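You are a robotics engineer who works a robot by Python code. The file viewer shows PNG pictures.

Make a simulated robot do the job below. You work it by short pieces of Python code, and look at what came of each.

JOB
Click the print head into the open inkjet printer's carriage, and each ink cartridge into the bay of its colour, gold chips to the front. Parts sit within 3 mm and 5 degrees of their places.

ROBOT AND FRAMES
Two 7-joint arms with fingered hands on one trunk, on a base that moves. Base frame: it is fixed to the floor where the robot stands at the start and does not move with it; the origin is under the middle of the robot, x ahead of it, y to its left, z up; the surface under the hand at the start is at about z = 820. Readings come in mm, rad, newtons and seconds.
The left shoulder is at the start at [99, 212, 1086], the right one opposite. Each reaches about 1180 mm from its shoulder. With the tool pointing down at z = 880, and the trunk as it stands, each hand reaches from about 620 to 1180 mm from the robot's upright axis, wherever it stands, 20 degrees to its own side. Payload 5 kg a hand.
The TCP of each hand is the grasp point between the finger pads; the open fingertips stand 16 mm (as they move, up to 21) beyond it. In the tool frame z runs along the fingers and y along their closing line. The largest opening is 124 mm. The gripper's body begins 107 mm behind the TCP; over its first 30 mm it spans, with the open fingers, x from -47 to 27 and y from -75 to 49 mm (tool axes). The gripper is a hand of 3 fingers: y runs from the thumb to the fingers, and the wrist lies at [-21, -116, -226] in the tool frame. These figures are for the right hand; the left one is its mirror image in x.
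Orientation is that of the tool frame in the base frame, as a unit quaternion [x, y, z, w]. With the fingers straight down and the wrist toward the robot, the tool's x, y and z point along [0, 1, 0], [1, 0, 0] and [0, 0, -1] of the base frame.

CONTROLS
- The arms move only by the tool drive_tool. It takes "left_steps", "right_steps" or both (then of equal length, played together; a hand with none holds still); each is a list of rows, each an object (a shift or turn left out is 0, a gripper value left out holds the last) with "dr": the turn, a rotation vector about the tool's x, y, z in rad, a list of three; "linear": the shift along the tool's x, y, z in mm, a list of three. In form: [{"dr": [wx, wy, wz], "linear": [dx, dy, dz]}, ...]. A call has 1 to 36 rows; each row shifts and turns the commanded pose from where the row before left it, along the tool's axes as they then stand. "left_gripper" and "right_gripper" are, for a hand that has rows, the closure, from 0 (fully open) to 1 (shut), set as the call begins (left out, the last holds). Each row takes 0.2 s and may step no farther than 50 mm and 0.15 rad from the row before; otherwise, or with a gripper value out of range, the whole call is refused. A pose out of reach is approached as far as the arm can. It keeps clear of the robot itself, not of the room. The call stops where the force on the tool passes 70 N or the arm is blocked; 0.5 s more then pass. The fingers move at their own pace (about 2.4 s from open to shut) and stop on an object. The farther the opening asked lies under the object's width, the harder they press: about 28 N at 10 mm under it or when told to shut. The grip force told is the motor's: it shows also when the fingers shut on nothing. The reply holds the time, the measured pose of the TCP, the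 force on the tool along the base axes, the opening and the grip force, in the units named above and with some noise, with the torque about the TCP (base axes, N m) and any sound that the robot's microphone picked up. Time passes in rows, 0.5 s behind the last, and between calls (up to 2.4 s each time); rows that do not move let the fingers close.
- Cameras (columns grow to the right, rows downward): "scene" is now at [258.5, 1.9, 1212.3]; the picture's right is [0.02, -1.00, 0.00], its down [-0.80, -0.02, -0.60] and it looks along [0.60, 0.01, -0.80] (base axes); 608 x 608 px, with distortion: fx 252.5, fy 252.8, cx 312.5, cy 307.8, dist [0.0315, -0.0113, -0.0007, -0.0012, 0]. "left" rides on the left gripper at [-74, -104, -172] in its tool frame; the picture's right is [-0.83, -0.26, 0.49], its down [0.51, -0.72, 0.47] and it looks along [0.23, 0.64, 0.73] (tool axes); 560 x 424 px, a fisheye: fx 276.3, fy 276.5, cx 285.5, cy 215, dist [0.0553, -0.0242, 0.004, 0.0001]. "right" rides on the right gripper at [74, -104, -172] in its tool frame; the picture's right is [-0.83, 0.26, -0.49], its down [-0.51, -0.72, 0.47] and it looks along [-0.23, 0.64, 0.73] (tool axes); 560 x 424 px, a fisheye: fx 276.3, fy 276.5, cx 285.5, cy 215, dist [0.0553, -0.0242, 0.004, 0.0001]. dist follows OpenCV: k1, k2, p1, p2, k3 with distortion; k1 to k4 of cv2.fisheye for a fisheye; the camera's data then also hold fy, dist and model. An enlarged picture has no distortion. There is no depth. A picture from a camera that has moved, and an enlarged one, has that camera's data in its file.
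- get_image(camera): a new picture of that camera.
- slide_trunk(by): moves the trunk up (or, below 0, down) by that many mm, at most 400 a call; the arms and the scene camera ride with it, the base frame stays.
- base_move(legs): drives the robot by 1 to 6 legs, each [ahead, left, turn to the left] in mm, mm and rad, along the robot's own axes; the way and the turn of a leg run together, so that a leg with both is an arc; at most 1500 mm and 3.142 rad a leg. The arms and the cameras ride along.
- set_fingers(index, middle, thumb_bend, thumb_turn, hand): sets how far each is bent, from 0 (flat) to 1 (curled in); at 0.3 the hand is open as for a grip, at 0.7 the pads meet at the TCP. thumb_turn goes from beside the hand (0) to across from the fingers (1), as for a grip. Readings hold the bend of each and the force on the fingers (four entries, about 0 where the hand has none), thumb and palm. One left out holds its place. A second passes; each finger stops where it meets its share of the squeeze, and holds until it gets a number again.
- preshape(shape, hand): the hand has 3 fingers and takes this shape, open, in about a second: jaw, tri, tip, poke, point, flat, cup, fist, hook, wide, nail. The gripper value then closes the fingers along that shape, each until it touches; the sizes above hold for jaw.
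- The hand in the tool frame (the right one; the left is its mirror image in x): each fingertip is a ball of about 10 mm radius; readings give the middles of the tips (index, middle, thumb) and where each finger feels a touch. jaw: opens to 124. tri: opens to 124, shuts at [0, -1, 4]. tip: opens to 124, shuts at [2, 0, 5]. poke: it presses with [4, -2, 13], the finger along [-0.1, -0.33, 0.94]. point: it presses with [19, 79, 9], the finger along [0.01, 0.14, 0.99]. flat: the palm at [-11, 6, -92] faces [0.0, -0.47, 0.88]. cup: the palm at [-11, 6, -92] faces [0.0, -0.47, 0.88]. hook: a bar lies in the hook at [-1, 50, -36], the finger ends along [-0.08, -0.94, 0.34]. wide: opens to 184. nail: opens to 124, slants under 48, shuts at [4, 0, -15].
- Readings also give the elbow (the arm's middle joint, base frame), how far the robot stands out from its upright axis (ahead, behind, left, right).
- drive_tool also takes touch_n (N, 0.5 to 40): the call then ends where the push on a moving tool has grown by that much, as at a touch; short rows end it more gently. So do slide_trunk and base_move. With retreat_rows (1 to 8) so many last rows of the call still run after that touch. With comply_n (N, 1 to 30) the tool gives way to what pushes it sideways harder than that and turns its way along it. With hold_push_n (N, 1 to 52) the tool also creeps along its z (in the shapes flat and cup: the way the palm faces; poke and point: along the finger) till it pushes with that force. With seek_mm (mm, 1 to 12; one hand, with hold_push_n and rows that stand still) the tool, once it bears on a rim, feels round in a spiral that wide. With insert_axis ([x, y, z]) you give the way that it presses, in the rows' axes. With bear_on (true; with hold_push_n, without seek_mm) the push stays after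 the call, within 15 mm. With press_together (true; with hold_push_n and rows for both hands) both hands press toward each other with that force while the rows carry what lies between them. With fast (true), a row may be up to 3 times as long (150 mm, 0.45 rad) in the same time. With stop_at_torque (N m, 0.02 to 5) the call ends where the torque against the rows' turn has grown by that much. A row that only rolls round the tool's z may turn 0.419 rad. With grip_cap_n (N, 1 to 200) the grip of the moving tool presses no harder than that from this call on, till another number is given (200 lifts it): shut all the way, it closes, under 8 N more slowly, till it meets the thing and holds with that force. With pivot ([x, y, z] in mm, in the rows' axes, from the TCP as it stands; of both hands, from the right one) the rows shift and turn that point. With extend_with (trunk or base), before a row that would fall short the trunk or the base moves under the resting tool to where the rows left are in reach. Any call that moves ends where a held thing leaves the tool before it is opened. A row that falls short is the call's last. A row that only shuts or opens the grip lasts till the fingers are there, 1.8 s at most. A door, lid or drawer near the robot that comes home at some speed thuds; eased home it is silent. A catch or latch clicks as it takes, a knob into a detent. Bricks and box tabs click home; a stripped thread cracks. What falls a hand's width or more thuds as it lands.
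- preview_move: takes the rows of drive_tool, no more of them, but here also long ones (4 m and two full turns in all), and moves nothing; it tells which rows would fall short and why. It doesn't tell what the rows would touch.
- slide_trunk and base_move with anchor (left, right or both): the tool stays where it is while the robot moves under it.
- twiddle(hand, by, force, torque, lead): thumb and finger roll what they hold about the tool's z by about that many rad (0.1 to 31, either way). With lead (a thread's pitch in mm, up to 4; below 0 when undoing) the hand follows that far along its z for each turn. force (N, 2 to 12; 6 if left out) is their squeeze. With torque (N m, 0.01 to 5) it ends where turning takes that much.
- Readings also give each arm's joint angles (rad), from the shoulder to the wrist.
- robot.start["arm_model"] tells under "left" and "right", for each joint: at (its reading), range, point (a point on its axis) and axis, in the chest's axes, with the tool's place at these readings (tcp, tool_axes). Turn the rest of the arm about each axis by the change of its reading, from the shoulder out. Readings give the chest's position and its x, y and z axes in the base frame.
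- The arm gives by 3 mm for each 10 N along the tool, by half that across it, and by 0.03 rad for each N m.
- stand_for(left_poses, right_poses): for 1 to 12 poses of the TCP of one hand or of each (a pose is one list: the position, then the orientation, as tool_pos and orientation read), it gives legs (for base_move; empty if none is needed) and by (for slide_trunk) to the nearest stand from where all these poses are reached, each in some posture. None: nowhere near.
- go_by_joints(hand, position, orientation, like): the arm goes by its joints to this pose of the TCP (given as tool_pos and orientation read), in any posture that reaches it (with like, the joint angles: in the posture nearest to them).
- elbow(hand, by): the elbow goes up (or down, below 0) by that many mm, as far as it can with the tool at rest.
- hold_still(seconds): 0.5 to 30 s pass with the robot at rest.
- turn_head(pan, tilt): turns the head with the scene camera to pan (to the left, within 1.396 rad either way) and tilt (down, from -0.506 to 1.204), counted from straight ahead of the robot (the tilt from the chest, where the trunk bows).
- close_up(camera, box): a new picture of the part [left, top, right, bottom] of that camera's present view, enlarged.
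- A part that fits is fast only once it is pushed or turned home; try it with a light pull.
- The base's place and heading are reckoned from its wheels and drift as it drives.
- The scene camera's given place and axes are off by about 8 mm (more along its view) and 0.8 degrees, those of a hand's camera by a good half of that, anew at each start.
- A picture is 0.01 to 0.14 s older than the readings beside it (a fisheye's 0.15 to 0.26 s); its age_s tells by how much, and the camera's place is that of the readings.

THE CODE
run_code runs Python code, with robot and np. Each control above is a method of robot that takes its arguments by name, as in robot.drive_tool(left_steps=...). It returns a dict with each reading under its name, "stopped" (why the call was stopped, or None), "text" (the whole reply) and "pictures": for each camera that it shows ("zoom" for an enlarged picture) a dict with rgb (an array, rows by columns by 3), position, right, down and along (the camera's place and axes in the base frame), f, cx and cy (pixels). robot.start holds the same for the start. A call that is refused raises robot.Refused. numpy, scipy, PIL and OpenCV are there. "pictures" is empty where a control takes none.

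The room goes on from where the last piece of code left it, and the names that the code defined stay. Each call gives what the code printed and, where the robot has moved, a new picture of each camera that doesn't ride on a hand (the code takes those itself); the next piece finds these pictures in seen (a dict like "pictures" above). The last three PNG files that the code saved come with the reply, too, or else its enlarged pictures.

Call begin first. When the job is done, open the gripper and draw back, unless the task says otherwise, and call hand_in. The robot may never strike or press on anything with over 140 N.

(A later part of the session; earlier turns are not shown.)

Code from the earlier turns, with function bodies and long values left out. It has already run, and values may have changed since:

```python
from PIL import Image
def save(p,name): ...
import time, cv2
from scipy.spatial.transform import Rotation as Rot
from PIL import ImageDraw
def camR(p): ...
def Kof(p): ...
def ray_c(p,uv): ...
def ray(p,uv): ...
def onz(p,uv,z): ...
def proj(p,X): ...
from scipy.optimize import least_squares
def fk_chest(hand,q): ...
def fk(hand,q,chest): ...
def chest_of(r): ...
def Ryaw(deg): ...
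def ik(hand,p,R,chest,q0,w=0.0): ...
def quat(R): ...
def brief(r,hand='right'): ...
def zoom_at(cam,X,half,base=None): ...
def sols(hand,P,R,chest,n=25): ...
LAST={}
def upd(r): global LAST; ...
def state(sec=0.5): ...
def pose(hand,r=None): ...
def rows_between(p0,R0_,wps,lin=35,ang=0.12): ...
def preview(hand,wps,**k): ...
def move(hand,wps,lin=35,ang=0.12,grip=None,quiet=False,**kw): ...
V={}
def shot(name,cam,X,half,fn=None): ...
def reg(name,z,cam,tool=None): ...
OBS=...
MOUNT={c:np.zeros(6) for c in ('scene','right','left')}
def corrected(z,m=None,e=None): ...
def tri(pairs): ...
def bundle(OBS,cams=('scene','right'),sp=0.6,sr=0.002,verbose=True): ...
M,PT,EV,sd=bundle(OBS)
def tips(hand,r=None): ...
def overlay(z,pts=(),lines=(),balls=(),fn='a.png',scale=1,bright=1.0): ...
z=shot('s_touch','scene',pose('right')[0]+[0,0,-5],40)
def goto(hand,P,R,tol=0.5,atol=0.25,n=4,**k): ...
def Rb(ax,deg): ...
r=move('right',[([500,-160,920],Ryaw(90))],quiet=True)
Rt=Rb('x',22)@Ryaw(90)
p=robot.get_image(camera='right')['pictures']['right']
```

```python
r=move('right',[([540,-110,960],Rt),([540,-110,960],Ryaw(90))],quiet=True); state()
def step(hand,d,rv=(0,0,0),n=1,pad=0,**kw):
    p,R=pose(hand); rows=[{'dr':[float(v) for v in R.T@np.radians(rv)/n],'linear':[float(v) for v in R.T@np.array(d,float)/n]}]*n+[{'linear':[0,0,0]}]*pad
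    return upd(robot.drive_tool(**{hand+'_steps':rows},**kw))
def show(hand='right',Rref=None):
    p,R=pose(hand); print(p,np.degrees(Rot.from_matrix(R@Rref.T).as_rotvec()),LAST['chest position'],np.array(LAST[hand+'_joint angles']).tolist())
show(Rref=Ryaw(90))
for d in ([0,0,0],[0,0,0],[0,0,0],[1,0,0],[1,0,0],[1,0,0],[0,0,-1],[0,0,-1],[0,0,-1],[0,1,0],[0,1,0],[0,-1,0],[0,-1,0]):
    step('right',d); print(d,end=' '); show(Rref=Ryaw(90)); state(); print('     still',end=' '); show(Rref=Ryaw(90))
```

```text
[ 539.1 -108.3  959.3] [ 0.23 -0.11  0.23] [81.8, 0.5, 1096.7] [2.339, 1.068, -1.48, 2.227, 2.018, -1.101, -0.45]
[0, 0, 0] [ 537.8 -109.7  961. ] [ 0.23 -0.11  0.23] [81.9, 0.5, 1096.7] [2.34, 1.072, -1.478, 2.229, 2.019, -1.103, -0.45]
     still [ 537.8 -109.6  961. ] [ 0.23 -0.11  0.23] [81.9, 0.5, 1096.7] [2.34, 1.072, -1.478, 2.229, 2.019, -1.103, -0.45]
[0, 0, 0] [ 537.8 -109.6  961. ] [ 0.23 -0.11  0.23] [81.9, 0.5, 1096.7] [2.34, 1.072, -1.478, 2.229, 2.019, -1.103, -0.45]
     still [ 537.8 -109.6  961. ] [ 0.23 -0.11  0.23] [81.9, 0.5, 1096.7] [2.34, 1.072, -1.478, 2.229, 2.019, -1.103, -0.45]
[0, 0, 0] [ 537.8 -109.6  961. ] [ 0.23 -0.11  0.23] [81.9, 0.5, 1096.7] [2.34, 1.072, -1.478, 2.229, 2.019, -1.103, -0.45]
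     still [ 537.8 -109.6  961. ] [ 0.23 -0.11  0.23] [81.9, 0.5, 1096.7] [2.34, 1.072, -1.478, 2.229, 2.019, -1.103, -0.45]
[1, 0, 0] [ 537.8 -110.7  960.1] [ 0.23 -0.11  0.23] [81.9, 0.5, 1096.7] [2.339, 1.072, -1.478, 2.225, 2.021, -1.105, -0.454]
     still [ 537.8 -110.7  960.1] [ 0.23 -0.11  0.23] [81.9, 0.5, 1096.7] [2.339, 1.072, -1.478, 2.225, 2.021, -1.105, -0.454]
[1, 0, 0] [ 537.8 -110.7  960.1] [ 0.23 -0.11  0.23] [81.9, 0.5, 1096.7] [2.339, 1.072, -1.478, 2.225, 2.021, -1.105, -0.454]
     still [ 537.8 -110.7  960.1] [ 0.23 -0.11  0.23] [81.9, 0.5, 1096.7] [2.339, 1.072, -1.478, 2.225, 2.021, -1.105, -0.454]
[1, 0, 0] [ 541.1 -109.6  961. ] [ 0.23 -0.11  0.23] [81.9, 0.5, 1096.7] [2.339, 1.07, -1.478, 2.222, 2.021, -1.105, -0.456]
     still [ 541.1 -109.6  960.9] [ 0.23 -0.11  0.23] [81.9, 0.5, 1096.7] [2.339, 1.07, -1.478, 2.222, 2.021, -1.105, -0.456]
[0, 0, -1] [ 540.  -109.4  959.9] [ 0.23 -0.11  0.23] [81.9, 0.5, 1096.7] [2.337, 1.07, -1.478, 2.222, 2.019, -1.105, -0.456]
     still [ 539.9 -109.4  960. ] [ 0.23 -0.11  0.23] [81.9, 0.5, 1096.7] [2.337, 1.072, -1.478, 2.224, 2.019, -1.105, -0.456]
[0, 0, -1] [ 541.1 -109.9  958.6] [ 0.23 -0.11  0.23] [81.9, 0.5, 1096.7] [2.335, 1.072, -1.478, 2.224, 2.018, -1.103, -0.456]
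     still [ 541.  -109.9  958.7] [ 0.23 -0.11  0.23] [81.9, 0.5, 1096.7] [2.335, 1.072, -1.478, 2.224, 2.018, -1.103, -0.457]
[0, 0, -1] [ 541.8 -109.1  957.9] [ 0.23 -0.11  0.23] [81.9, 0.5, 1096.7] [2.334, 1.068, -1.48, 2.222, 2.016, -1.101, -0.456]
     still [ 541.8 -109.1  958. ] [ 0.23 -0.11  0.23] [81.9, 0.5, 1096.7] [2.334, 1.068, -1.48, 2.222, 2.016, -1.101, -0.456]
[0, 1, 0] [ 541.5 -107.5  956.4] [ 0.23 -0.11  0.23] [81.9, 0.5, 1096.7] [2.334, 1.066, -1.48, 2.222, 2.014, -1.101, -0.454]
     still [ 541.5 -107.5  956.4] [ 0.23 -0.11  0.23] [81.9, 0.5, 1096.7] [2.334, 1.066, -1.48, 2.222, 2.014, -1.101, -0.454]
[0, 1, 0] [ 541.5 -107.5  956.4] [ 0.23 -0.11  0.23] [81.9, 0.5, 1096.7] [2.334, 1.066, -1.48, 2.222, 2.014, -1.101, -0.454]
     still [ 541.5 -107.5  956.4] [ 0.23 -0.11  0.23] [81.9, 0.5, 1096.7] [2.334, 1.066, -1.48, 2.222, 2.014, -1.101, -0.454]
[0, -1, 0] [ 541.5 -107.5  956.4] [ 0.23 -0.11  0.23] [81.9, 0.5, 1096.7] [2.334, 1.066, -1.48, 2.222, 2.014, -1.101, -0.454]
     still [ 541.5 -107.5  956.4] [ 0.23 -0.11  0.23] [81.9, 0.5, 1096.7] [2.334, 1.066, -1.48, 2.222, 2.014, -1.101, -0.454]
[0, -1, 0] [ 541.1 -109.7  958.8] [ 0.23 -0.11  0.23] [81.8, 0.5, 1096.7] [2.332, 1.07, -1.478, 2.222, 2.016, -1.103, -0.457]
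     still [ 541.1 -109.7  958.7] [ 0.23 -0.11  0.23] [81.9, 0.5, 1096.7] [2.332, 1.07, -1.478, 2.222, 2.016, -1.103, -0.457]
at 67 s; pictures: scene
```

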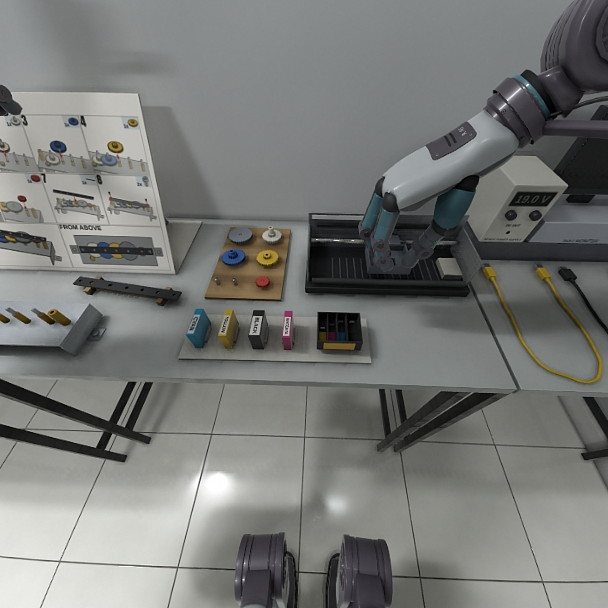

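```python
def gray(z): return cv2.cvtColor(z['rgb'],cv2.COLOR_RGB2GRAY).astype(np.float32)
def track(a,b,c,h=25,s=30):
    x,y=int(c[0]),int(c[1]); T=a[y-h:y+h+1,x-h:x+h+1]; y0=max(0,y-h-s); x0=max(0,x-h-s); S=b[y0:y+h+s+1,x0:x+h+s+1]
    m=cv2.matchTemplate(S,T,cv2.TM_CCOEFF_NORMED); _,mx,_,(i,j)=cv2.minMaxLoc(m)
    dx=dy=0
    if 0<i<m.shape[1]-1: dx=0.5*(m[j,i-1]-m[j,i+1])/(m[j,i-1]-2*m[j,i]+m[j,i+1])
    if 0<j<m.shape[0]-1: dy=0.5*(m[j-1,i]-m[j+1,i])/(m[j-1,i]-2*m[j,i]+m[j+1,i])
    return np.array([x0+i+dx+h-x,y0+j+dy+h-y]),mx
box=[350,215,450,315]
za=robot.close_up(camera='scene',box=box)['pictures']['zoom']; save(za,'a.png')
seq=[]
for d in [[0,.5,0]]*5+[[0,-.5,0]]*5+[[0,0,-.5]]*4+[[0,0,.5]]*4:
    step('right',d); zb=robot.close_up(camera='scene',box=box)['pictures']['zoom']; seq.append((d,zb,pose('right')[0]))
```

```text
at 75 s; pictures: scene, a.png
```

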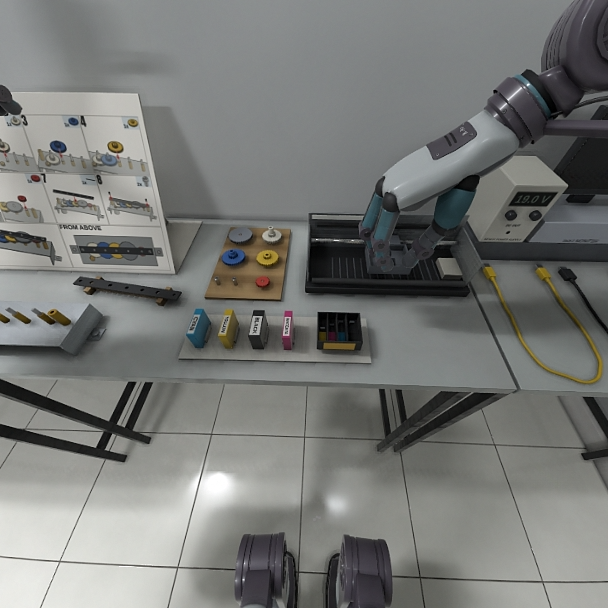

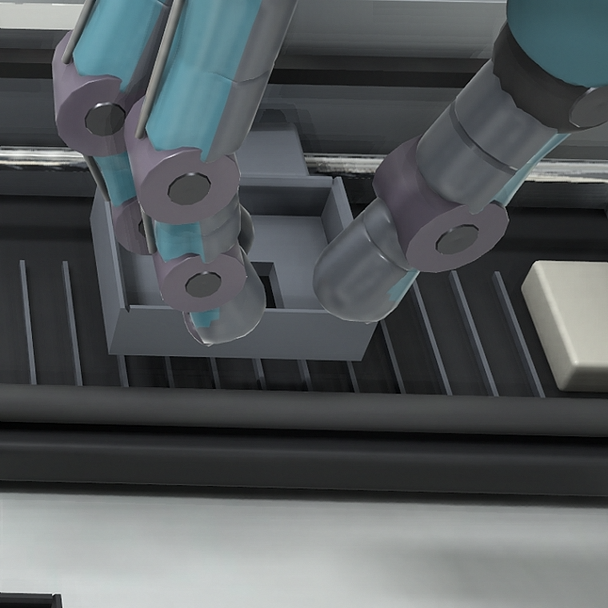

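```python
mmpp=np.linalg.norm(pose('right')[0]-za['position'])/za['f']; print(mmpp)
for d,zb,p in seq:
    f1,m1=track(gray(za),gray(zb),(203,284),h=18); b1,m2=track(gray(za),gray(zb),(555,380),h=25)
    print(d,'finger',(f1-b1)*mmpp,'bg',b1,round(m1,2),round(m2,2),p)
```

```text
0.25477201610193984
[0, 0.5, 0] finger [-1.11 -0.07] bg [-0.07  0.09] 0.94 1.0 [ 541.1 -108.3  957.9]
[0, 0.5, 0] finger [-1.18 -0.02] bg [-0.01  0.  ] 0.96 1.0 [ 541.1 -108.4  957.9]
[0, 0.5, 0] finger [-2.23 -0.06] bg [-0.07  0.09] 0.97 1.0 [ 541.1 -107.6  958.5]
[0, 0.5, 0] finger [-2.29 -0.02] bg [ 0.02 -0.01] 0.98 1.0 [ 541.  -107.6  958.5]
[0, 0.5, 0] finger [-2.31  0.  ] bg [ 0.09 -0.08] 0.99 1.0 [ 541.1 -107.6  958.5]
[0, -0.5, 0] finger [-2.27 -0.02] bg [ 0.03 -0.02] 0.98 1.0 [ 541.1 -107.7  958.5]
[0, -0.5, 0] finger [-2.26 -0.02] bg [ 0.06 -0.05] 0.97 1.0 [ 541.1 -107.7  958.5]
[0, -0.5, 0] finger [-1.1   0.02] bg [ 0.18 -0.2 ] 0.98 1.0 [ 541.9 -109.6  957.9]
[0, -0.5, 0] finger [-1.07 -0.02] bg [ 0.1 -0.1] 0.98 1.0 [ 541.9 -109.6  957.9]
[0, -0.5, 0] finger [0.16 0.75] bg [ 0.17 -0.2 ] 0.96 1.0 [ 540.4 -109.3  957.8]
[0, 0, -0.5] finger [0.18 0.79] bg [ 0.15 -0.17] 0.98 1.0 [ 540.4 -109.2  957.8]
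[0, 0, -0.5] finger [-0.1   1.54] bg [-0.02  0.01] 0.96 1.0 [ 540.1 -109.1  957.5]
[0, 0, -0.5] finger [-0.1   1.58] bg [ 0.05 -0.05] 0.95 1.0 [ 540.  -109.1  957.5]
[0, 0, -0.5] finger [-0.34  2.43] bg [ 0.09 -0.11] 0.92 1.0 [ 540.1 -109.7  956.1]
[0, 0, 0.5] finger [0.01 1.61] bg [ 0.02 -0.01] 0.96 1.0 [ 540.  -109.9  957.6]
[0, 0, 0.5] finger [-0.15  0.86] bg [ 0.03 -0.02] 0.93 1.0 [ 541.9 -110.2  955.9]
[0, 0, 0.5] finger [0.04 0.93] bg [-0.06  0.06] 0.96 1.0 [ 539.6 -109.8  957.2]
[0, 0, 0.5] finger [0.29 0.08] bg [0.01 0.  ] 0.96 1.0 [ 540.5 -109.7  959.2]
at 75 s; pictures: none, as the robot has not moved
```

```python
OBS['rt1_head']=dict(H_nl=(268,73),H_fl=(473,187),H_fr=(407,372),H_nr=(148,240),Hb_nr=(99,328),Hb_fr=(350,451),Ma_fr=(464,62))
OBS['r0_carr']['C_nr']=(357,482)
del OBS['r0_carr']['C_nr']
M,PT,EV,sd=bundle(OBS,sp=0.8,sr=0.0025,verbose=False)
for c in M: print(c,M[c][:3],np.degrees(M[c][3:]))
print(sd[:12],sd[-3:]); print(PT['M_nr'],PT['H_fl'],PT['C_fl'])
zc=corrected(V['s_head'],M['scene'],EV['s_head'])
print([ (t,proj(zc,PT['M_nr']-[0,0,t])[0]) for t in (0,2,3,4,5,6)])
im=Image.fromarray(V['s_head']['rgb'][540:608,520:608]).resize((88*7,68*7),Image.BICUBIC); im.save('a.png')
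```

```text
scene [-6.66  2.31  1.97] [-0.48 -0.02 -0.24]
right [-4.14  9.13 15.98] [-0.05  0.34  0.32]
[1.91 2.33 3.11 1.06 1.12 1.43 0.98 1.04 3.24 1.06 0.95 1.5 ] [0.65 0.69 2.88]
[436.12 -83.74 821.05] [509.25   5.93 859.96] [667.47 -89.22 878.3 ]
[(0, array([583.75, 576.47])), (2, array([581.81, 580.79])), (3, array([580.85, 582.94])), (4, array([579.89, 585.08])), (5, array([578.94, 587.21])), (6, array([577.99, 589.33]))]
at 75 s; pictures: a.png
```

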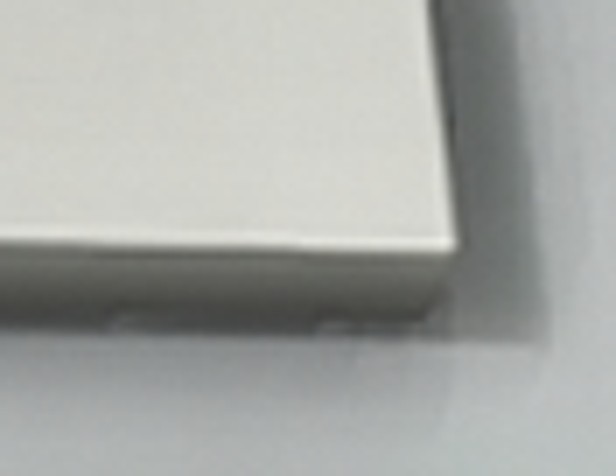

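```python
FS={c:1.0 for c in MOUNT}
def corrected(z,m=None,e=None,fs=None):
    m=MOUNT[z['cam']] if m is None else m
    Rc=camR(z); F=Rc if z['cam']=='scene' else z['tool'][z['cam']][1]
    R=F@Rot.from_rotvec(m[3:]).as_matrix()@F.T@Rc; p=z['position']+F@m[:3]
    if e is not None: R=Rot.from_rotvec(e[3:]).as_matrix()@R; p=p+e[:3]
    o=dict(z); o['position']=p; o['right'],o['down'],o['along']=R.T; o['f']=z['f']*(FS[z['cam']] if fs is None else fs); return o
def bundle(OBS,cams=('scene','right'),sp=0.8,sr=0.0025,sf=0.01,zfix={},verbose=True):
    names=sorted({k for o in OBS.values() for k in o if sum(k in oo for oo in OBS.values())>1}); views=list(OBS)
    X0=np.array([tri([(corrected(V[v]),OBS[v][k]) for v in views if k in OBS[v]]) for k in names])
    nc=len(cams); nv=len(views); S=np.array([1,1,1,.003,.003,.003])
    def unpack(x): return {c:x[7*i:7*i+6]*S for i,c in enumerate(cams)},{c:1+x[7*i+6]*sf for i,c in enumerate(cams)}, x[7*nc:7*nc+6*nv].reshape(-1,6), x[7*nc+6*nv:].reshape(-1,3)
    idx={v:[names.index(k) for k in OBS[v] if k in names] for v in views}; uv={v:np.array([OBS[v][k] for k in OBS[v] if k in names],float) for v in views}
    def f(x,show=False):
        M,F,E,X=unpack(x); res=[]
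        for i,v in enumerate(views):
            c=V[v]['cam']; z=corrected(V[v],M[c],E[i]*[sp,sp,sp,sr,sr,sr],F[c]); d=proj(z,X[idx[v]])-uv[v]; res.append(d.ravel())
            if show: print(v,'rms',np.sqrt((d**2).mean()).round(2),'max',np.abs(d).max().round(1),'E',E[i])
        res.append(E.ravel()); res+= [M[c]/[8,8,10,.014,.014,.014] for c in cams]; res.append([(F[c]-1)/sf for c in cams])
        res.append([(X[names.index(k)][2]-zz)/0.7 for k,zz in zfix.items()])
        return np.concatenate(res)
    x0=np.r_[np.concatenate([np.r_[MOUNT[c]/S,0] for c in cams]),np.zeros(6*nv),X0.ravel()]
    s=least_squares(f,x0,loss='soft_l1',f_scale=2,max_nfev=25)
    M,F,E,X=unpack(s.x)
    if verbose: f(s.x,True)
    print('cost',s.cost)
    sd=np.sqrt(np.diag(np.linalg.inv(s.jac.T@s.jac)))
    return M,F,dict(zip(names,X)),{v:E[i]*[sp,sp,sp,sr,sr,sr] for i,v in enumerate(views)},sd
ZF=dict(M_nr=824.7,M_fr=824.7,M_nl=824.7)
for sf in (0.02,1e-5):
    M,F,PT,EV,sd=bundle(OBS,zfix=ZF,sf=sf,verbose=False)
    for c in M: print(c,M[c][:3],np.degrees(M[c][3:]),F[c])
    print(sd[:14],sd[-3:]); print(PT['M_nr'],PT['H_fl'],PT['C_fl'])
MOUNT.update(M)
for k,v in PT.items(): print(k,v)
```

```text
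cost 66.11737993478381
scene [-6.03  0.39  1.96] [-0.48 -0.09 -0.36] 0.992423540513079
right [-4.39 10.39 13.58] [-0.04  0.29  0.23] 0.9923816442267875
[1.83 1.76 3.34 1.05 1.11 1.32 0.36 0.97 1.16 1.76 1.03 0.96 1.42 0.22] [0.64 0.65 0.71]
[436.14 -84.26 824.67] [509.07   5.7  863.56] [667.55 -89.08 881.83]
cost 67.94548478616582
scene [-6.18  0.68 -0.59] [-0.46 -0.06 -0.33] 0.999999987290623
right [-4.19  9.5  12.68] [-0.    0.34  0.23] 0.9999999652925984
[1.83 1.75 2.17 1.04 1.09 1.31 1.   0.96 1.01 1.57 1.03 0.94 1.42 1.  ] [0.64 0.65 0.71]
[436.12 -84.06 824.68] [509.03   5.63 863.56] [667.49 -89.01 881.61]
C_fl [667.49 -89.01 881.61]
C_fr [ 667.12 -167.69  881.77]
C_nl [602.88 -88.79 882.26]
C_nr [ 603.89 -167.84  880.67]
Cb_nl [603.24 -88.72 861.91]
Cb_nr [ 602.79 -167.51  862.07]
Cf_l [480.63 -29.61 846.07]
Cf_r [480.61 -39.96 846.22]
Cy_fl [492.12 208.36 868.1 ]
Cy_fr [492.51 198.57 867.96]
Cy_nl [456.42 208.   868.6 ]
Cy_nr [456.74 198.15 868.17]
H_fl [509.03   5.63 863.56]
H_fr [509.22 -65.09 863.91]
H_nl [452.2    5.84 863.5 ]
H_nr [452.22 -65.33 863.97]
Hb_fr [509.14 -65.49 837.59]
Hb_nr [452.15 -65.77 837.8 ]
Ho_fl [ 640.67 -111.51  868.01]
Ho_fr [ 640.6  -144.74  868.14]
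Ho_nl [ 613.76 -111.54  867.8 ]
Ho_nr [ 613.54 -144.34  867.84]
K_fl [493.19 112.62 868.96]
K_fr [493.64  96.64 868.76]
K_nl [457.01 112.02 869.74]
K_nr [457.55  96.28 869.05]
M_fr [525.03 -84.39 824.38]
M_nl [434.27 232.04 824.8 ]
M_nr [436.12 -84.06 824.68]
Ma_fl [493.27  59.86 869.  ]
Ma_fr [493.44  49.93 868.91]
Ma_nl [457.57  59.2  869.03]
Ma_nr [457.82  49.44 868.64]
Mf_l [480.64 -13.78 846.01]
Mf_r [480.73 -24.48 846.01]
T_fl [ 696.44 -116.53  903.16]
T_fr [ 696.44 -140.15  903.11]
Y_fl [492.23 158.41 868.24]
Y_fr [492.38 148.57 868.04]
Y_nl [456.5  158.14 868.58]
Y_nr [456.74 148.54 868.33]
Yf_l [480.74   2.   845.8 ]
Yf_r [480.7   -8.61 846.07]
at 75 s; pictures: none, as the robot has not moved
```

```python
CMD={}
def skew(v): return np.array([[0,-v[2],v[1]],[v[2],0,-v[0]],[-v[1],v[0],0]])
RM=np.diag([.9**2]*3+[.0035**2]*3)
def cmd_reset(hand):
    p,R=pose(hand); CMD[hand]=dict(p=p,R=R,C=RM.copy(),pl=p.copy())
def cmd_fuse(hand,force=False):
    c=CMD[hand]; p,R=pose(hand)
    if np.linalg.norm(LAST[hand+'_ft_force'])>2.5 and not force: return
    if np.linalg.norm(c['p']-c['pl'])<2.5 and not force: return
    y=np.r_[p-c['p'],Rot.from_matrix(R@c['R'].T).as_rotvec()]
    K=c['C']@np.linalg.inv(c['C']+RM); d=K@y; c['C']=(np.eye(6)-K)@c['C']
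    c['p']=c['p']+d[:3]; c['R']=Rot.from_rotvec(d[3:]).as_matrix()@c['R']; c['pl']=c['p'].copy()
def mv(hand,wps,lin=30,ang=0.12,grip=None,quiet=False,fuse=True,pad=0,**kw):
    c=CMD[hand]; wps=[(np.array(a,float),b) for a,b in wps]
    rows=rows_between(c['p'],c['R'],wps,lin,ang)+[{'dr':[0,0,0],'linear':[0,0,0]}]*pad; p0=c['p'].copy()
    for i in range(0,len(rows),36):
        a={hand+'_steps':rows[i:i+36]}
        if grip is not None: a[hand+'_gripper']=float(grip)
        r=upd(robot.drive_tool(**a,**kw))
        if r['stopped']: break
    d=wps[-1][0]-p0; F=np.eye(6); F[:3,3:]=-skew(d); L=min(1,np.linalg.norm(d)/100)
    c['C']=F@c['C']@F.T+np.diag([(.1+.3*L)**2]*3+[(.0003+.0007*L)**2]*3)
    if r['stopped']:
        p,R=pose(hand)
        if len(wps)==1 and np.linalg.norm(d)>0:
            u=d/np.linalg.norm(d); c['p']=p0+u*((p-p0)@u); c['C'][:3,:3]+=np.outer(u,u)*1.5
            if np.linalg.norm(c['p']-p)>4 or np.linalg.norm(Rot.from_matrix(R@c['R'].T).as_rotvec())>0.02: cmd_reset(hand)
        else: cmd_reset(hand)
    else:
        c['p'],c['R']=wps[-1][0].copy(),wps[-1][1]
        p,R=pose(hand)
        if np.linalg.norm(p-c['p'])>6: print('!! far from commanded',p-c['p']); print(r['text'].split('head pan')[-1])
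        elif fuse: cmd_fuse(hand)
    if not quiet: rep(hand)
    return r
def rep(hand='right'):
    r=LAST; p,R=pose(hand); c=CMD[hand]
    extra=r['text'].split('head pan, tilt')[-1].split('\n',1)[1:]
    snd=[l for l in r['text'].split('\n') if 'sound' in l.lower() or 'heard' in l.lower()]
    print(hand,'meas',p,'cmd',c['p'],'dR',np.degrees(Rot.from_matrix(R@c['R'].T).as_rotvec()),'F',r[hand+'_ft_force'],'T',r[hand+'_wrist_torque'],'gap',r[hand+'_finger_gap'],'gf',r[hand+'_grip_force'],extra,snd)
state(); cmd_reset('right'); cmd_reset('left')
HEAD=np.array([480.65,-29.85,863.7])
r=mv('right',[([510,-60,970],Ryaw(130))],grip=0.33)
r=mv('right',[([481,-30,950],Ryaw(180))])
r=mv('right',[(HEAD+[0,0,50],Ryaw(180))])
r=mv('right',[(HEAD+[0,0,30],Ryaw(180))])
print(r['right_joint angles'],r['right_fingertips'],r['right_elbow'])
z=shot('t','scene',HEAD+[0,0,10],50); overlay(z,balls=tips('right'),pts=[PT[k] for k in ('H_fl','H_fr','H_nl','H_nr')],fn='a.png')
z=shot('t2','right',HEAD+[0,0,10],90); overlay(z,balls=tips('right'),pts=[PT[k] for k in ('H_fl','H_fr','H_nl','H_nr')],fn='b.png')
```

```text
right meas [510.5 -59.1 969.4] cmd [510.23 -59.52 969.58] dR [-0.21 -0.08  0.08] F [0.2, 0.3, 0.3] T [-0.02, 0.0, -0.03] gap 82.2 gf 0.0 [] []
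right meas [482.3 -29.9 949. ] cmd [481.48 -29.95 949.7 ] dR [0.12 0.22 0.01] F [-0.7, 0.1, 0.7] T [-0.02, 0.06, -0.03] gap 82.3 gf 0.1 [] []
right meas [481.5 -31.8 913.2] cmd [480.92 -30.43 913.54] dR [ 0.02  0.01 -0.12] F [0.5, -0.5, 0.4] T [-0.01, 0.0, -0.01] gap 82.3 gf 0.1 [] []
right meas [480.5 -30.8 892.2] cmd [480.62 -30.09 893.32] dR [ 0.01  0.   -0.13] F [0.2, 0.1, -0.2] T [0.0, -0.04, 0.02] gap 82.3 gf 0.1 [] []
[2.157, 0.579, -1.438, 2.059, 2.236, -1.716, -1.576] [[8.3, 51.4, 4.8], [-15.7, 51.5, 4.8], [0.2, -52.9, 2.5]] [519.5, -443.9, 1068.4]
at 80 s; pictures: scene, a.png, v_t2.png, b.png
```

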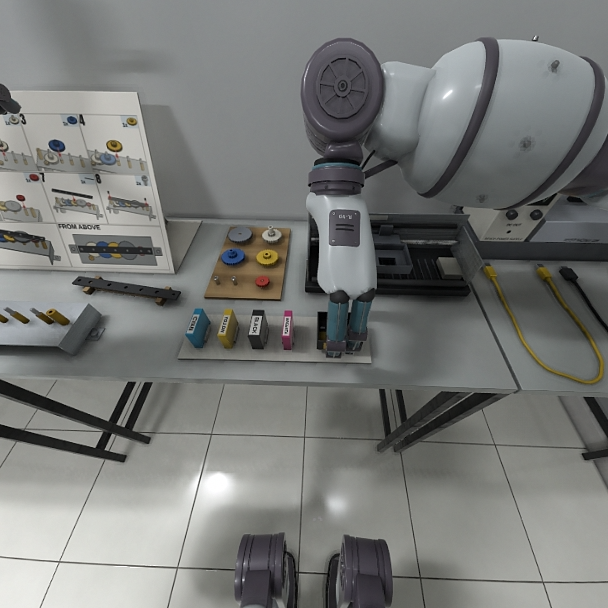

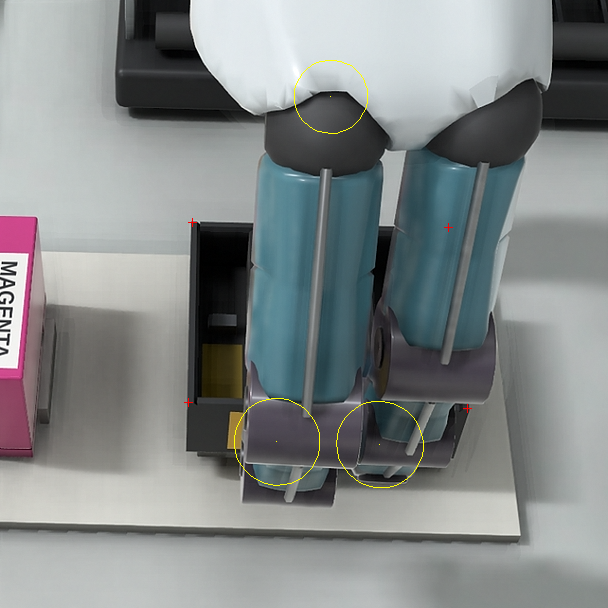

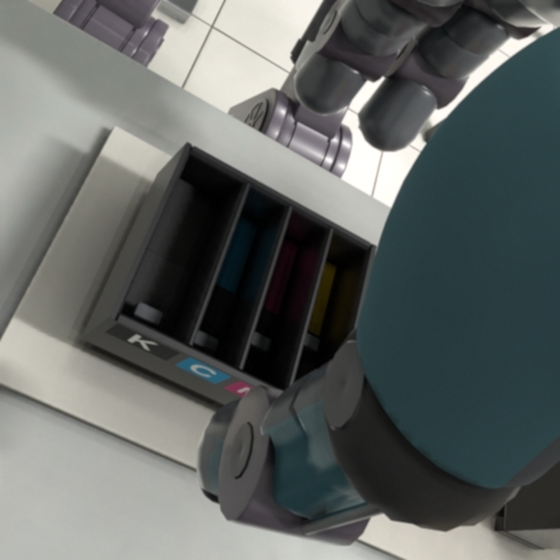

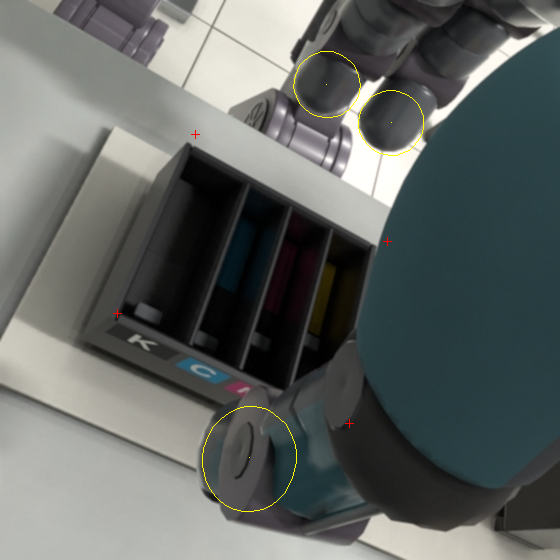

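```python
state()
z=shot('t2','right',HEAD+[0,-20,0],50); overlay(z,pts=[PT[k] for k in ('H_fl','H_fr','H_nl','H_nr','M_nr','M_fr','Hb_fr','Hb_nr')],fn='b.png',scale=1.5,bright=1.5)
print({k:v for k,v in z.items() if k in('position','right','down','along','f','cx','cy','age_s')}); print(pose('right'))
```

```text
{'position': array([ 584. , -106.3, 1064.6]), 'right': array([-0.26,  0.83,  0.49]), 'down': array([ 0.72,  0.5 , -0.47]), 'along': array([-0.64,  0.24, -0.73]), 'f': 1436.5, 'cx': 451.1, 'cy': -42.0, 'age_s': 0.247}
(array([480.2, -32.6, 892.8]), array([[-0., -1.,  0.],
       [-1.,  0., -0.],
       [-0., -0., -1.]]))
at 81 s; pictures: scene, v_t2.png, b.png
```

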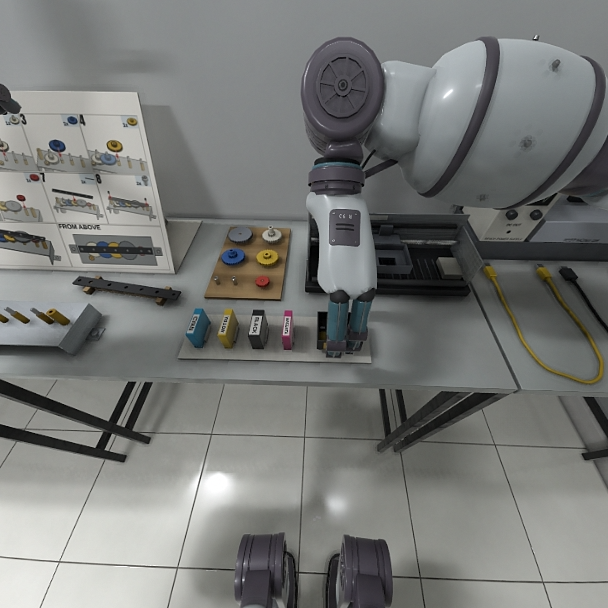

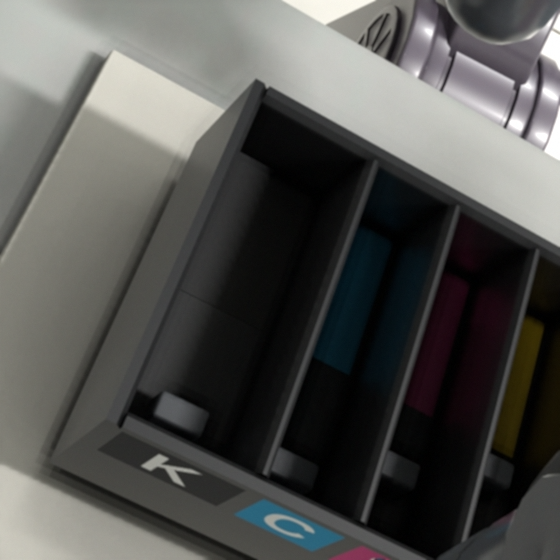

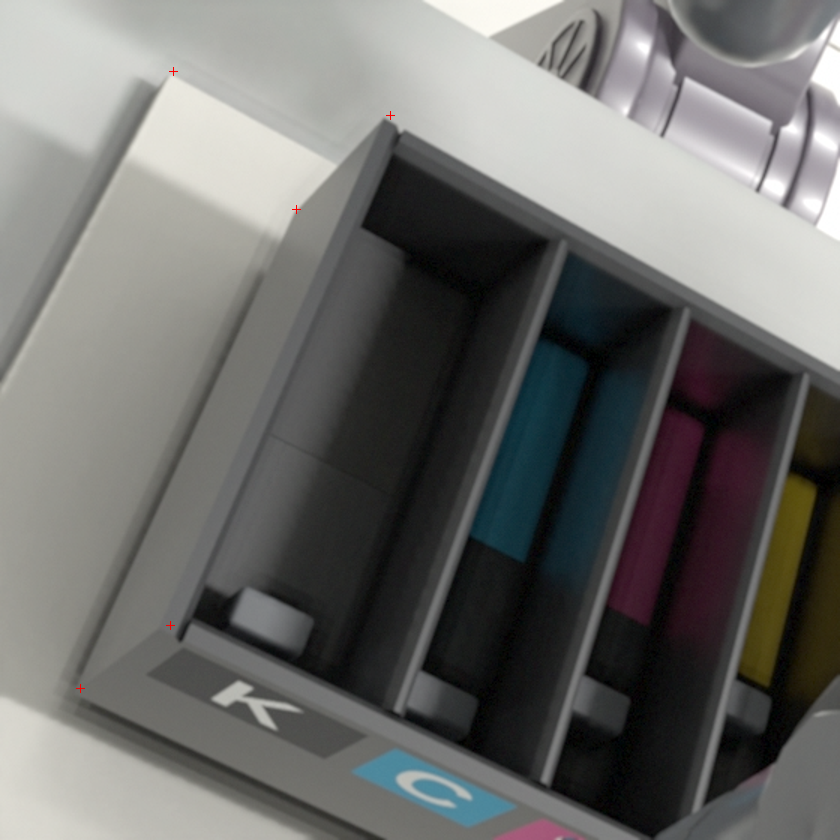

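```python
G=HEAD+[-0.5,0,-1.5]
r=mv('right',[(G+[0,0,18],Ryaw(180))],grip=0.40)
r=mv('right',[(G,Ryaw(180))],lin=4,touch_n=4)
r=mv('right',[(CMD['right']['p'],CMD['right']['R'])],grip=0.70,grip_cap_n=14,pad=5,fuse=False)
print([l for l in r['text'].split('\n') if l.startswith('right')])
r=state(); rep()
z=shot('t2','right',HEAD+[0,-10,0],75); overlay(z,balls=tips('right'),pts=[PT[k] for k in ('H_fl','H_fr','H_nl','H_nr','M_nr','M_fr','Hb_fr','Hb_nr')],fn='b.png',bright=1.5)
z=shot('t','scene',HEAD+[0,0,0],45)
```

```text
right meas [479.6 -29.9 880.1] cmd [480.04 -29.86 880.18] dR [ 0.   -0.   -0.13] F [0.7, 0.3, 0.2] T [-0.05, 0.02, 0.03] gap 73.0 gf 0.1 [] []
right meas [480.2 -29.8 862.1] cmd [480.16 -29.84 862.18] dR [-0.    0.   -0.13] F [-0.4, -0.4, 0.0] T [-0.01, -0.02, 0.01] gap 73.7 gf 0.1 [] []
right meas [480.2 -29.9 862.3] cmd [480.16 -29.84 862.18] dR [ 0.16 -0.16 -0.13] F [1.0, 0.5, 0.1] T [0.05, -0.02, 0.03] gap 52.0 gf 13.5 [] []
['right_tool_pos: [480.2, -29.9, 862.3]', 'right_orientation: [-0.706, 0.708, 0.0, 0.002]', 'right_ft_force: [1.0, 0.5, 0.1]', 'right_mean force: [-0.14, 0.08, 0.03]', 'right_wrist_torque: [0.05, -0.02, 0.03]', 'right_finger_gap: 52.0', 'right_grip_force: 13.5', 'right_shape: jaw', 'right_bend: [0.54, 0.53, 0.54, 1.0]', 'right_finger forces: [8.4, 5.2, 0.1, 0.1, 13.3, 0.1]', 'right_fingertips: [[9.0, 34.9, 5.7], [-15.4, 35.4, 4.7], [-0.7, -37.4, 3.6]]', 'right_touch: [[8.9, 27.7, 5.2], [-16.3, 28.3, 5.2], [-0.5, -29.9, 3.2]]', 'right_joint angles: [2.119, 0.579, -1.47, 2.059, 2.182, -1.691, -1.597]', 'right_elbow: [515.2, -444.3, 1053.5]', "right joints allow a turn about the tool's z of: [1.92, -1.745]"]
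right meas [480.2 -29.9 862.3] cmd [480.16 -29.84 862.18] dR [ 0.16 -0.16 -0.13] F [-0.6, 0.7, -0.9] T [0.0, -0.03, -0.03] gap 52.0 gf 13.8 [] []
at 85 s; pictures: scene, v_t2.png, b.png, v_t.png
```

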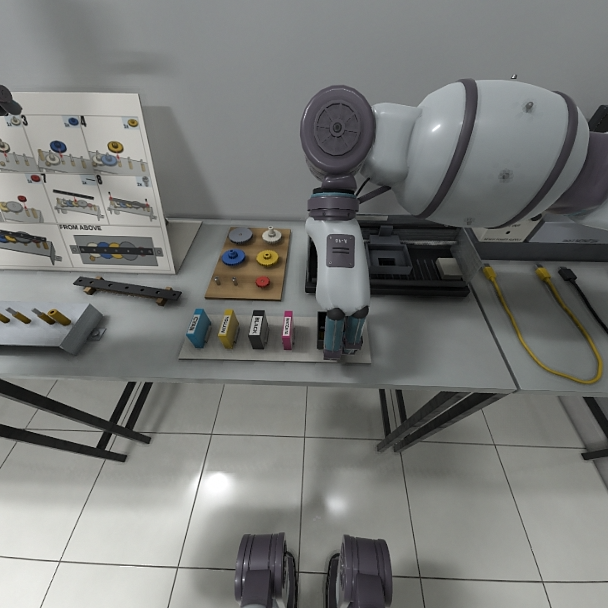

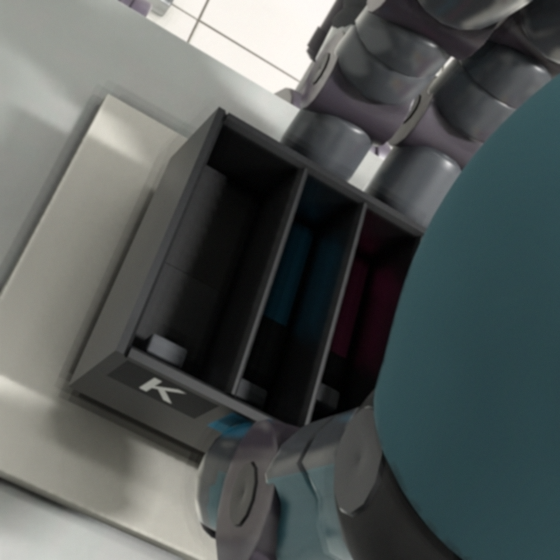

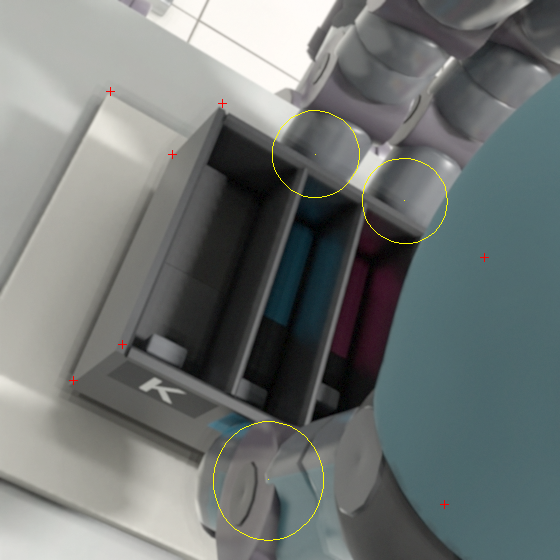

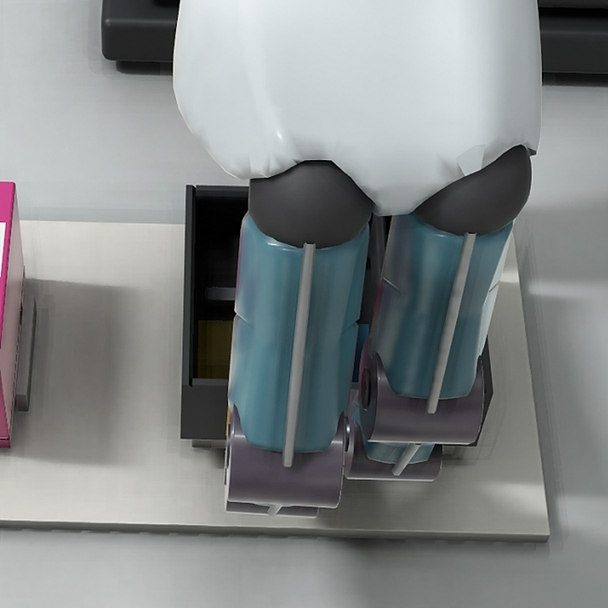

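```python
hb=[100,150,300,400]
def handzoom(name,box=(190,170,350,330)):
    z=dict(robot.close_up(camera='right',box=list(box))['pictures']['zoom']); z['cam']='right'; z['tool']={h:pose(h) for h in ('left','right')}; V[name]=z; return z
g0=handzoom('g0')
r=mv('right',[(G+[0,0,24],Ryaw(180))],lin=6)
g1=handzoom('g1')
r=mv('right',[(G+[0,0,100],Ryaw(180))],lin=20)
print(preview('right',[([540,-70,1050],Ryaw(120)),([570,-60,1130],Ryaw(90))]))
r=mv('right',[([540,-70,1050],Ryaw(120)),([570,-60,1130],Ryaw(90))],lin=20,ang=0.1)
state(); g2=handzoom('g2')
Image.fromarray(np.hstack([g0['rgb'],g2['rgb']])).save('a.png')
z=shot('t','scene',pose('right')[0]+[0,0,-10],55)
print(LAST['right_joint angles'])
```

```text
right meas [479.4 -29.5 886.9] cmd [480.01 -29.77 886.34] dR [ 0.13 -0.14 -0.14] F [-0.5, 0.6, -0.1] T [0.01, 0.01, 0.0] gap 51.8 gf 13.7 [] []
right meas [479.2 -29.2 962.4] cmd [479.89 -29.68 962.25] dR [ 0.   -0.13 -0.13] F [-0.3, 0.5, -0.9] T [-0.03, -0.02, -0.01] gap 51.7 gf 13.6 [] []
every row is in reach
right fingertips at the last pose, as now bent (base frame): [[562.0, -25.0, 1125.0], [587.0, -24.0, 1124.0], [572.0, -98.0, 1126.0]]
right meas [ 570.4  -58.7 1129.3] cmd [ 570.13  -59.45 1129.8 ] dR [-0.16 -0.1   0.08] F [1.0, 0.1, 0.2] T [0.0, 0.01, 0.02] gap 51.8 gf 13.7 [] []
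[2.587, 0.866, -1.419, 1.988, 2.22, -1.26, -0.375]
at 92 s; pictures: scene, a.png, v_t.png
```

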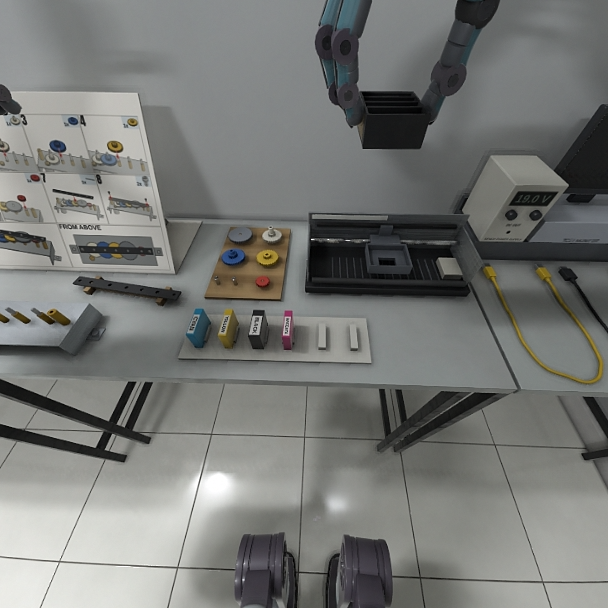

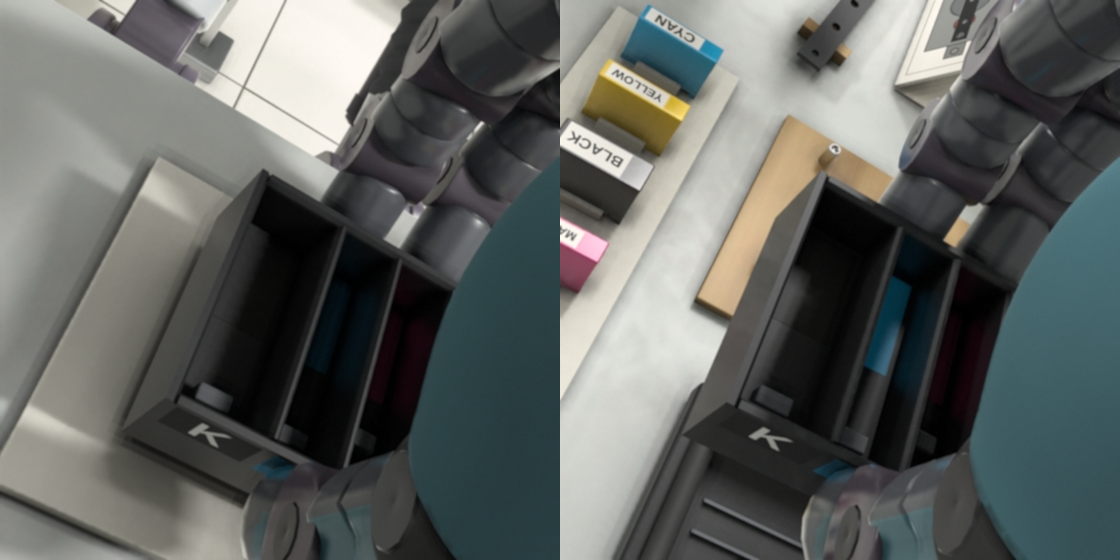

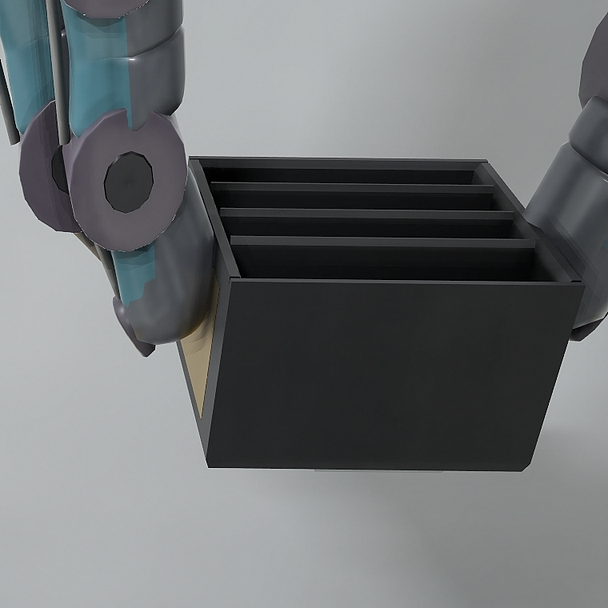

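```python
r=mv('right',[([570,-60,1200],Ryaw(90))],lin=20); state()
z=shot('hs90','scene',pose('right')[0]+[0,0,-15],55)
overlay(z,fn='a.png',bright=1.5,scale=1.5)
print(LAST['right_joint angles'])
```

```text
right meas [ 569.   -59.4 1198.9] cmd [ 569.65  -59.72 1199.69] dR [-0.18 -0.08  0.18] F [0.4, -0.2, -1.0] T [0.01, 0.02, -0.01] gap 51.0 gf 14.0 [] []
[2.642, 0.82, -1.361, 1.887, 2.279, -1.356, -0.36]
at 94 s; pictures: scene, v_hs90.png, a.png
```

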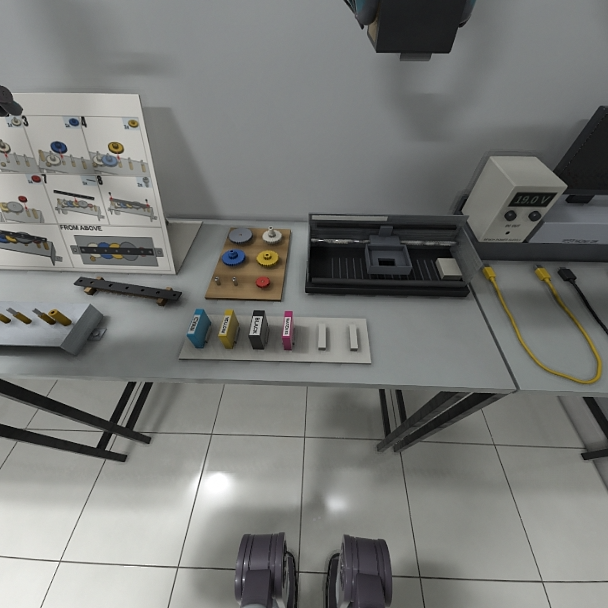

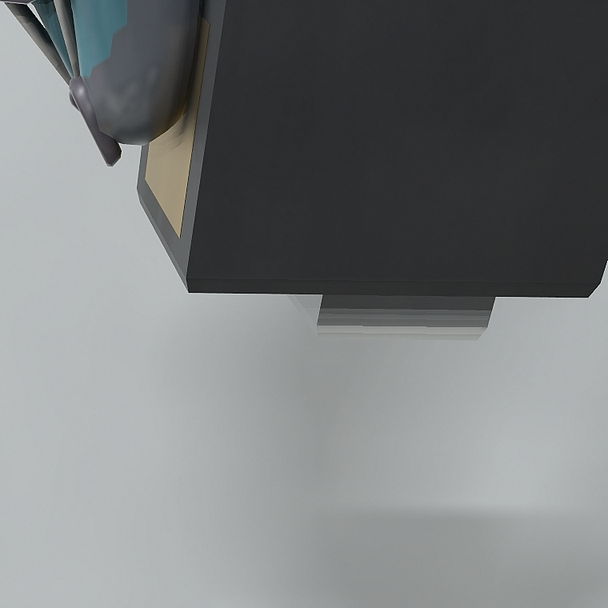

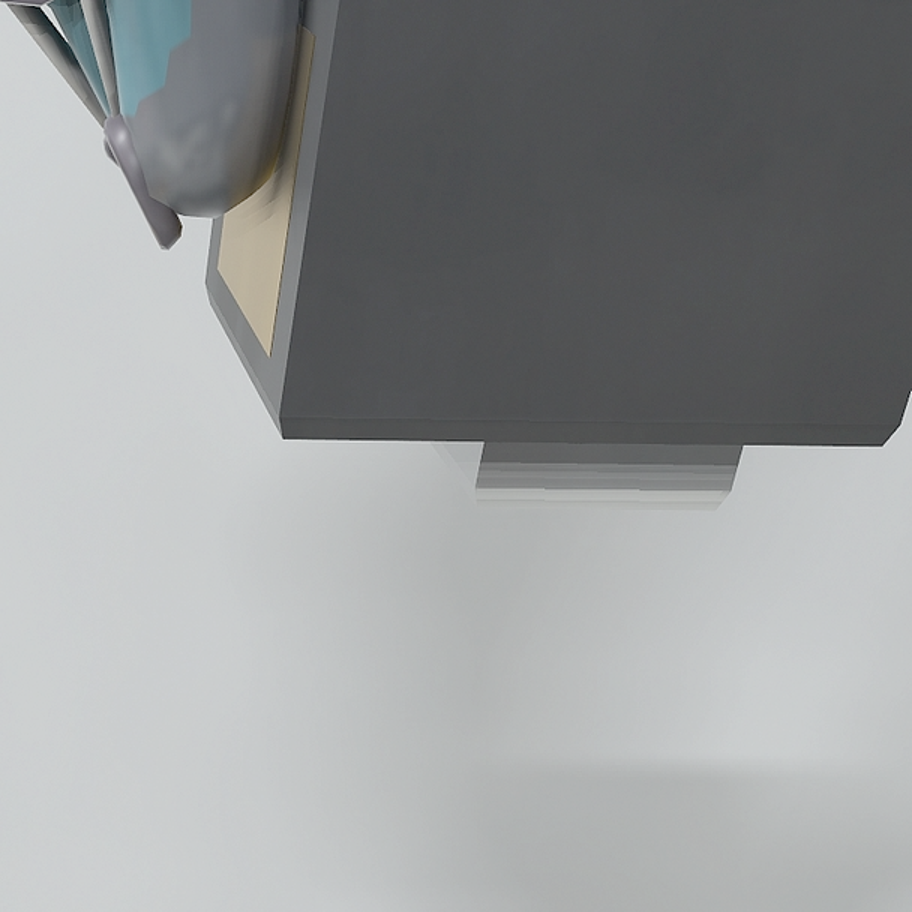

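```python
zc=corrected(V['hs90']); p,R=V['hs90']['tool']['right']
def onplane(z,uv,P0,n):
    d=ray(z,uv); t=((np.array(P0)-z['position'])@n)/(d@n); return z['position']+d*t[:,None]
print('side wall',(onplane(zc,[(187,279),(189,292),(589,297),(600,283)],p+R@[35.5,0,0],R[:,0])-p)@R)
print('nozzle',(onplane(zc,[(317,326),(487,328),(322,334),(478,339)],p+R@[15,0,0],R[:,0])-p)@R)
CARR=np.array([635.15,-128.3,881.7])
wps=[([590,-90,1080],Ryaw(70)),([620,-120,1010],Ryaw(30)),([636,-128.3,980],Ryaw(0))]
print(preview('right',wps))
r=mv('right',wps,lin=20,ang=0.1)
r=mv('right',[([636.1,-128.3,950],Ryaw(0))],lin=15)
r=mv('right',[([636.1,-128.3,928],Ryaw(0))],lin=8); state()
print(LAST['right_joint angles'],LAST['right_fingertips'],LAST['right_touch'])
z=shot('hs0','scene',[635,-128,895],38)
z=shot('hr0','right',[635,-112,895],70)
```

```text
side wall [[ 35.5   26.74  26.68]
 [ 35.5   26.21  27.98]
 [ 35.5  -29.04  28.32]
 [ 35.5  -29.96  26.93]]
nozzle [[ 15.     3.13  34.75]
 [ 15.   -22.42  34.89]
 [ 15.     2.14  35.63]
 [ 15.   -21.51  36.11]]
every row is in reach
right fingertips at the last pose, as now bent (base frame): [[672.0, -120.0, 976.0], [672.0, -143.0, 976.0], [599.0, -127.0, 977.0]]
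right meas [ 636.7 -128.1  979.2] cmd [ 636.26 -128.19  979.73] dR [-0.07  0.07  0.18] F [0.7, 0.5, -0.4] T [0.0, 0.03, -0.01] gap 50.9 gf 14.0 [] []
right meas [ 635.2 -129.4  948.9] cmd [ 635.82 -128.62  949.69] dR [-0.13  0.12  0.27] F [0.4, 0.3, -1.6] T [0.01, 0.03, 0.02] gap 51.0 gf 14.2 [] []
right meas [ 635.  -127.7  929.1] cmd [ 635.83 -128.15  928.26] dR [-0.07  0.06  0.27] F [-0.3, -0.4, -1.0] T [0.04, 0.0, 0.0] gap 51.0 gf 13.7 [] []
[2.576, 0.927, -1.792, 2.328, 1.14, -1.374, 1.459] [[8.0, 34.9, 5.1], [-15.1, 34.1, 5.0], [0.1, -38.4, 3.4]] [[8.4, 27.7, 5.4], [-15.3, 27.3, 5.1], [-0.6, -29.6, 2.3]]
at 100 s; pictures: scene, v_hs0.png, v_hr0.png
```

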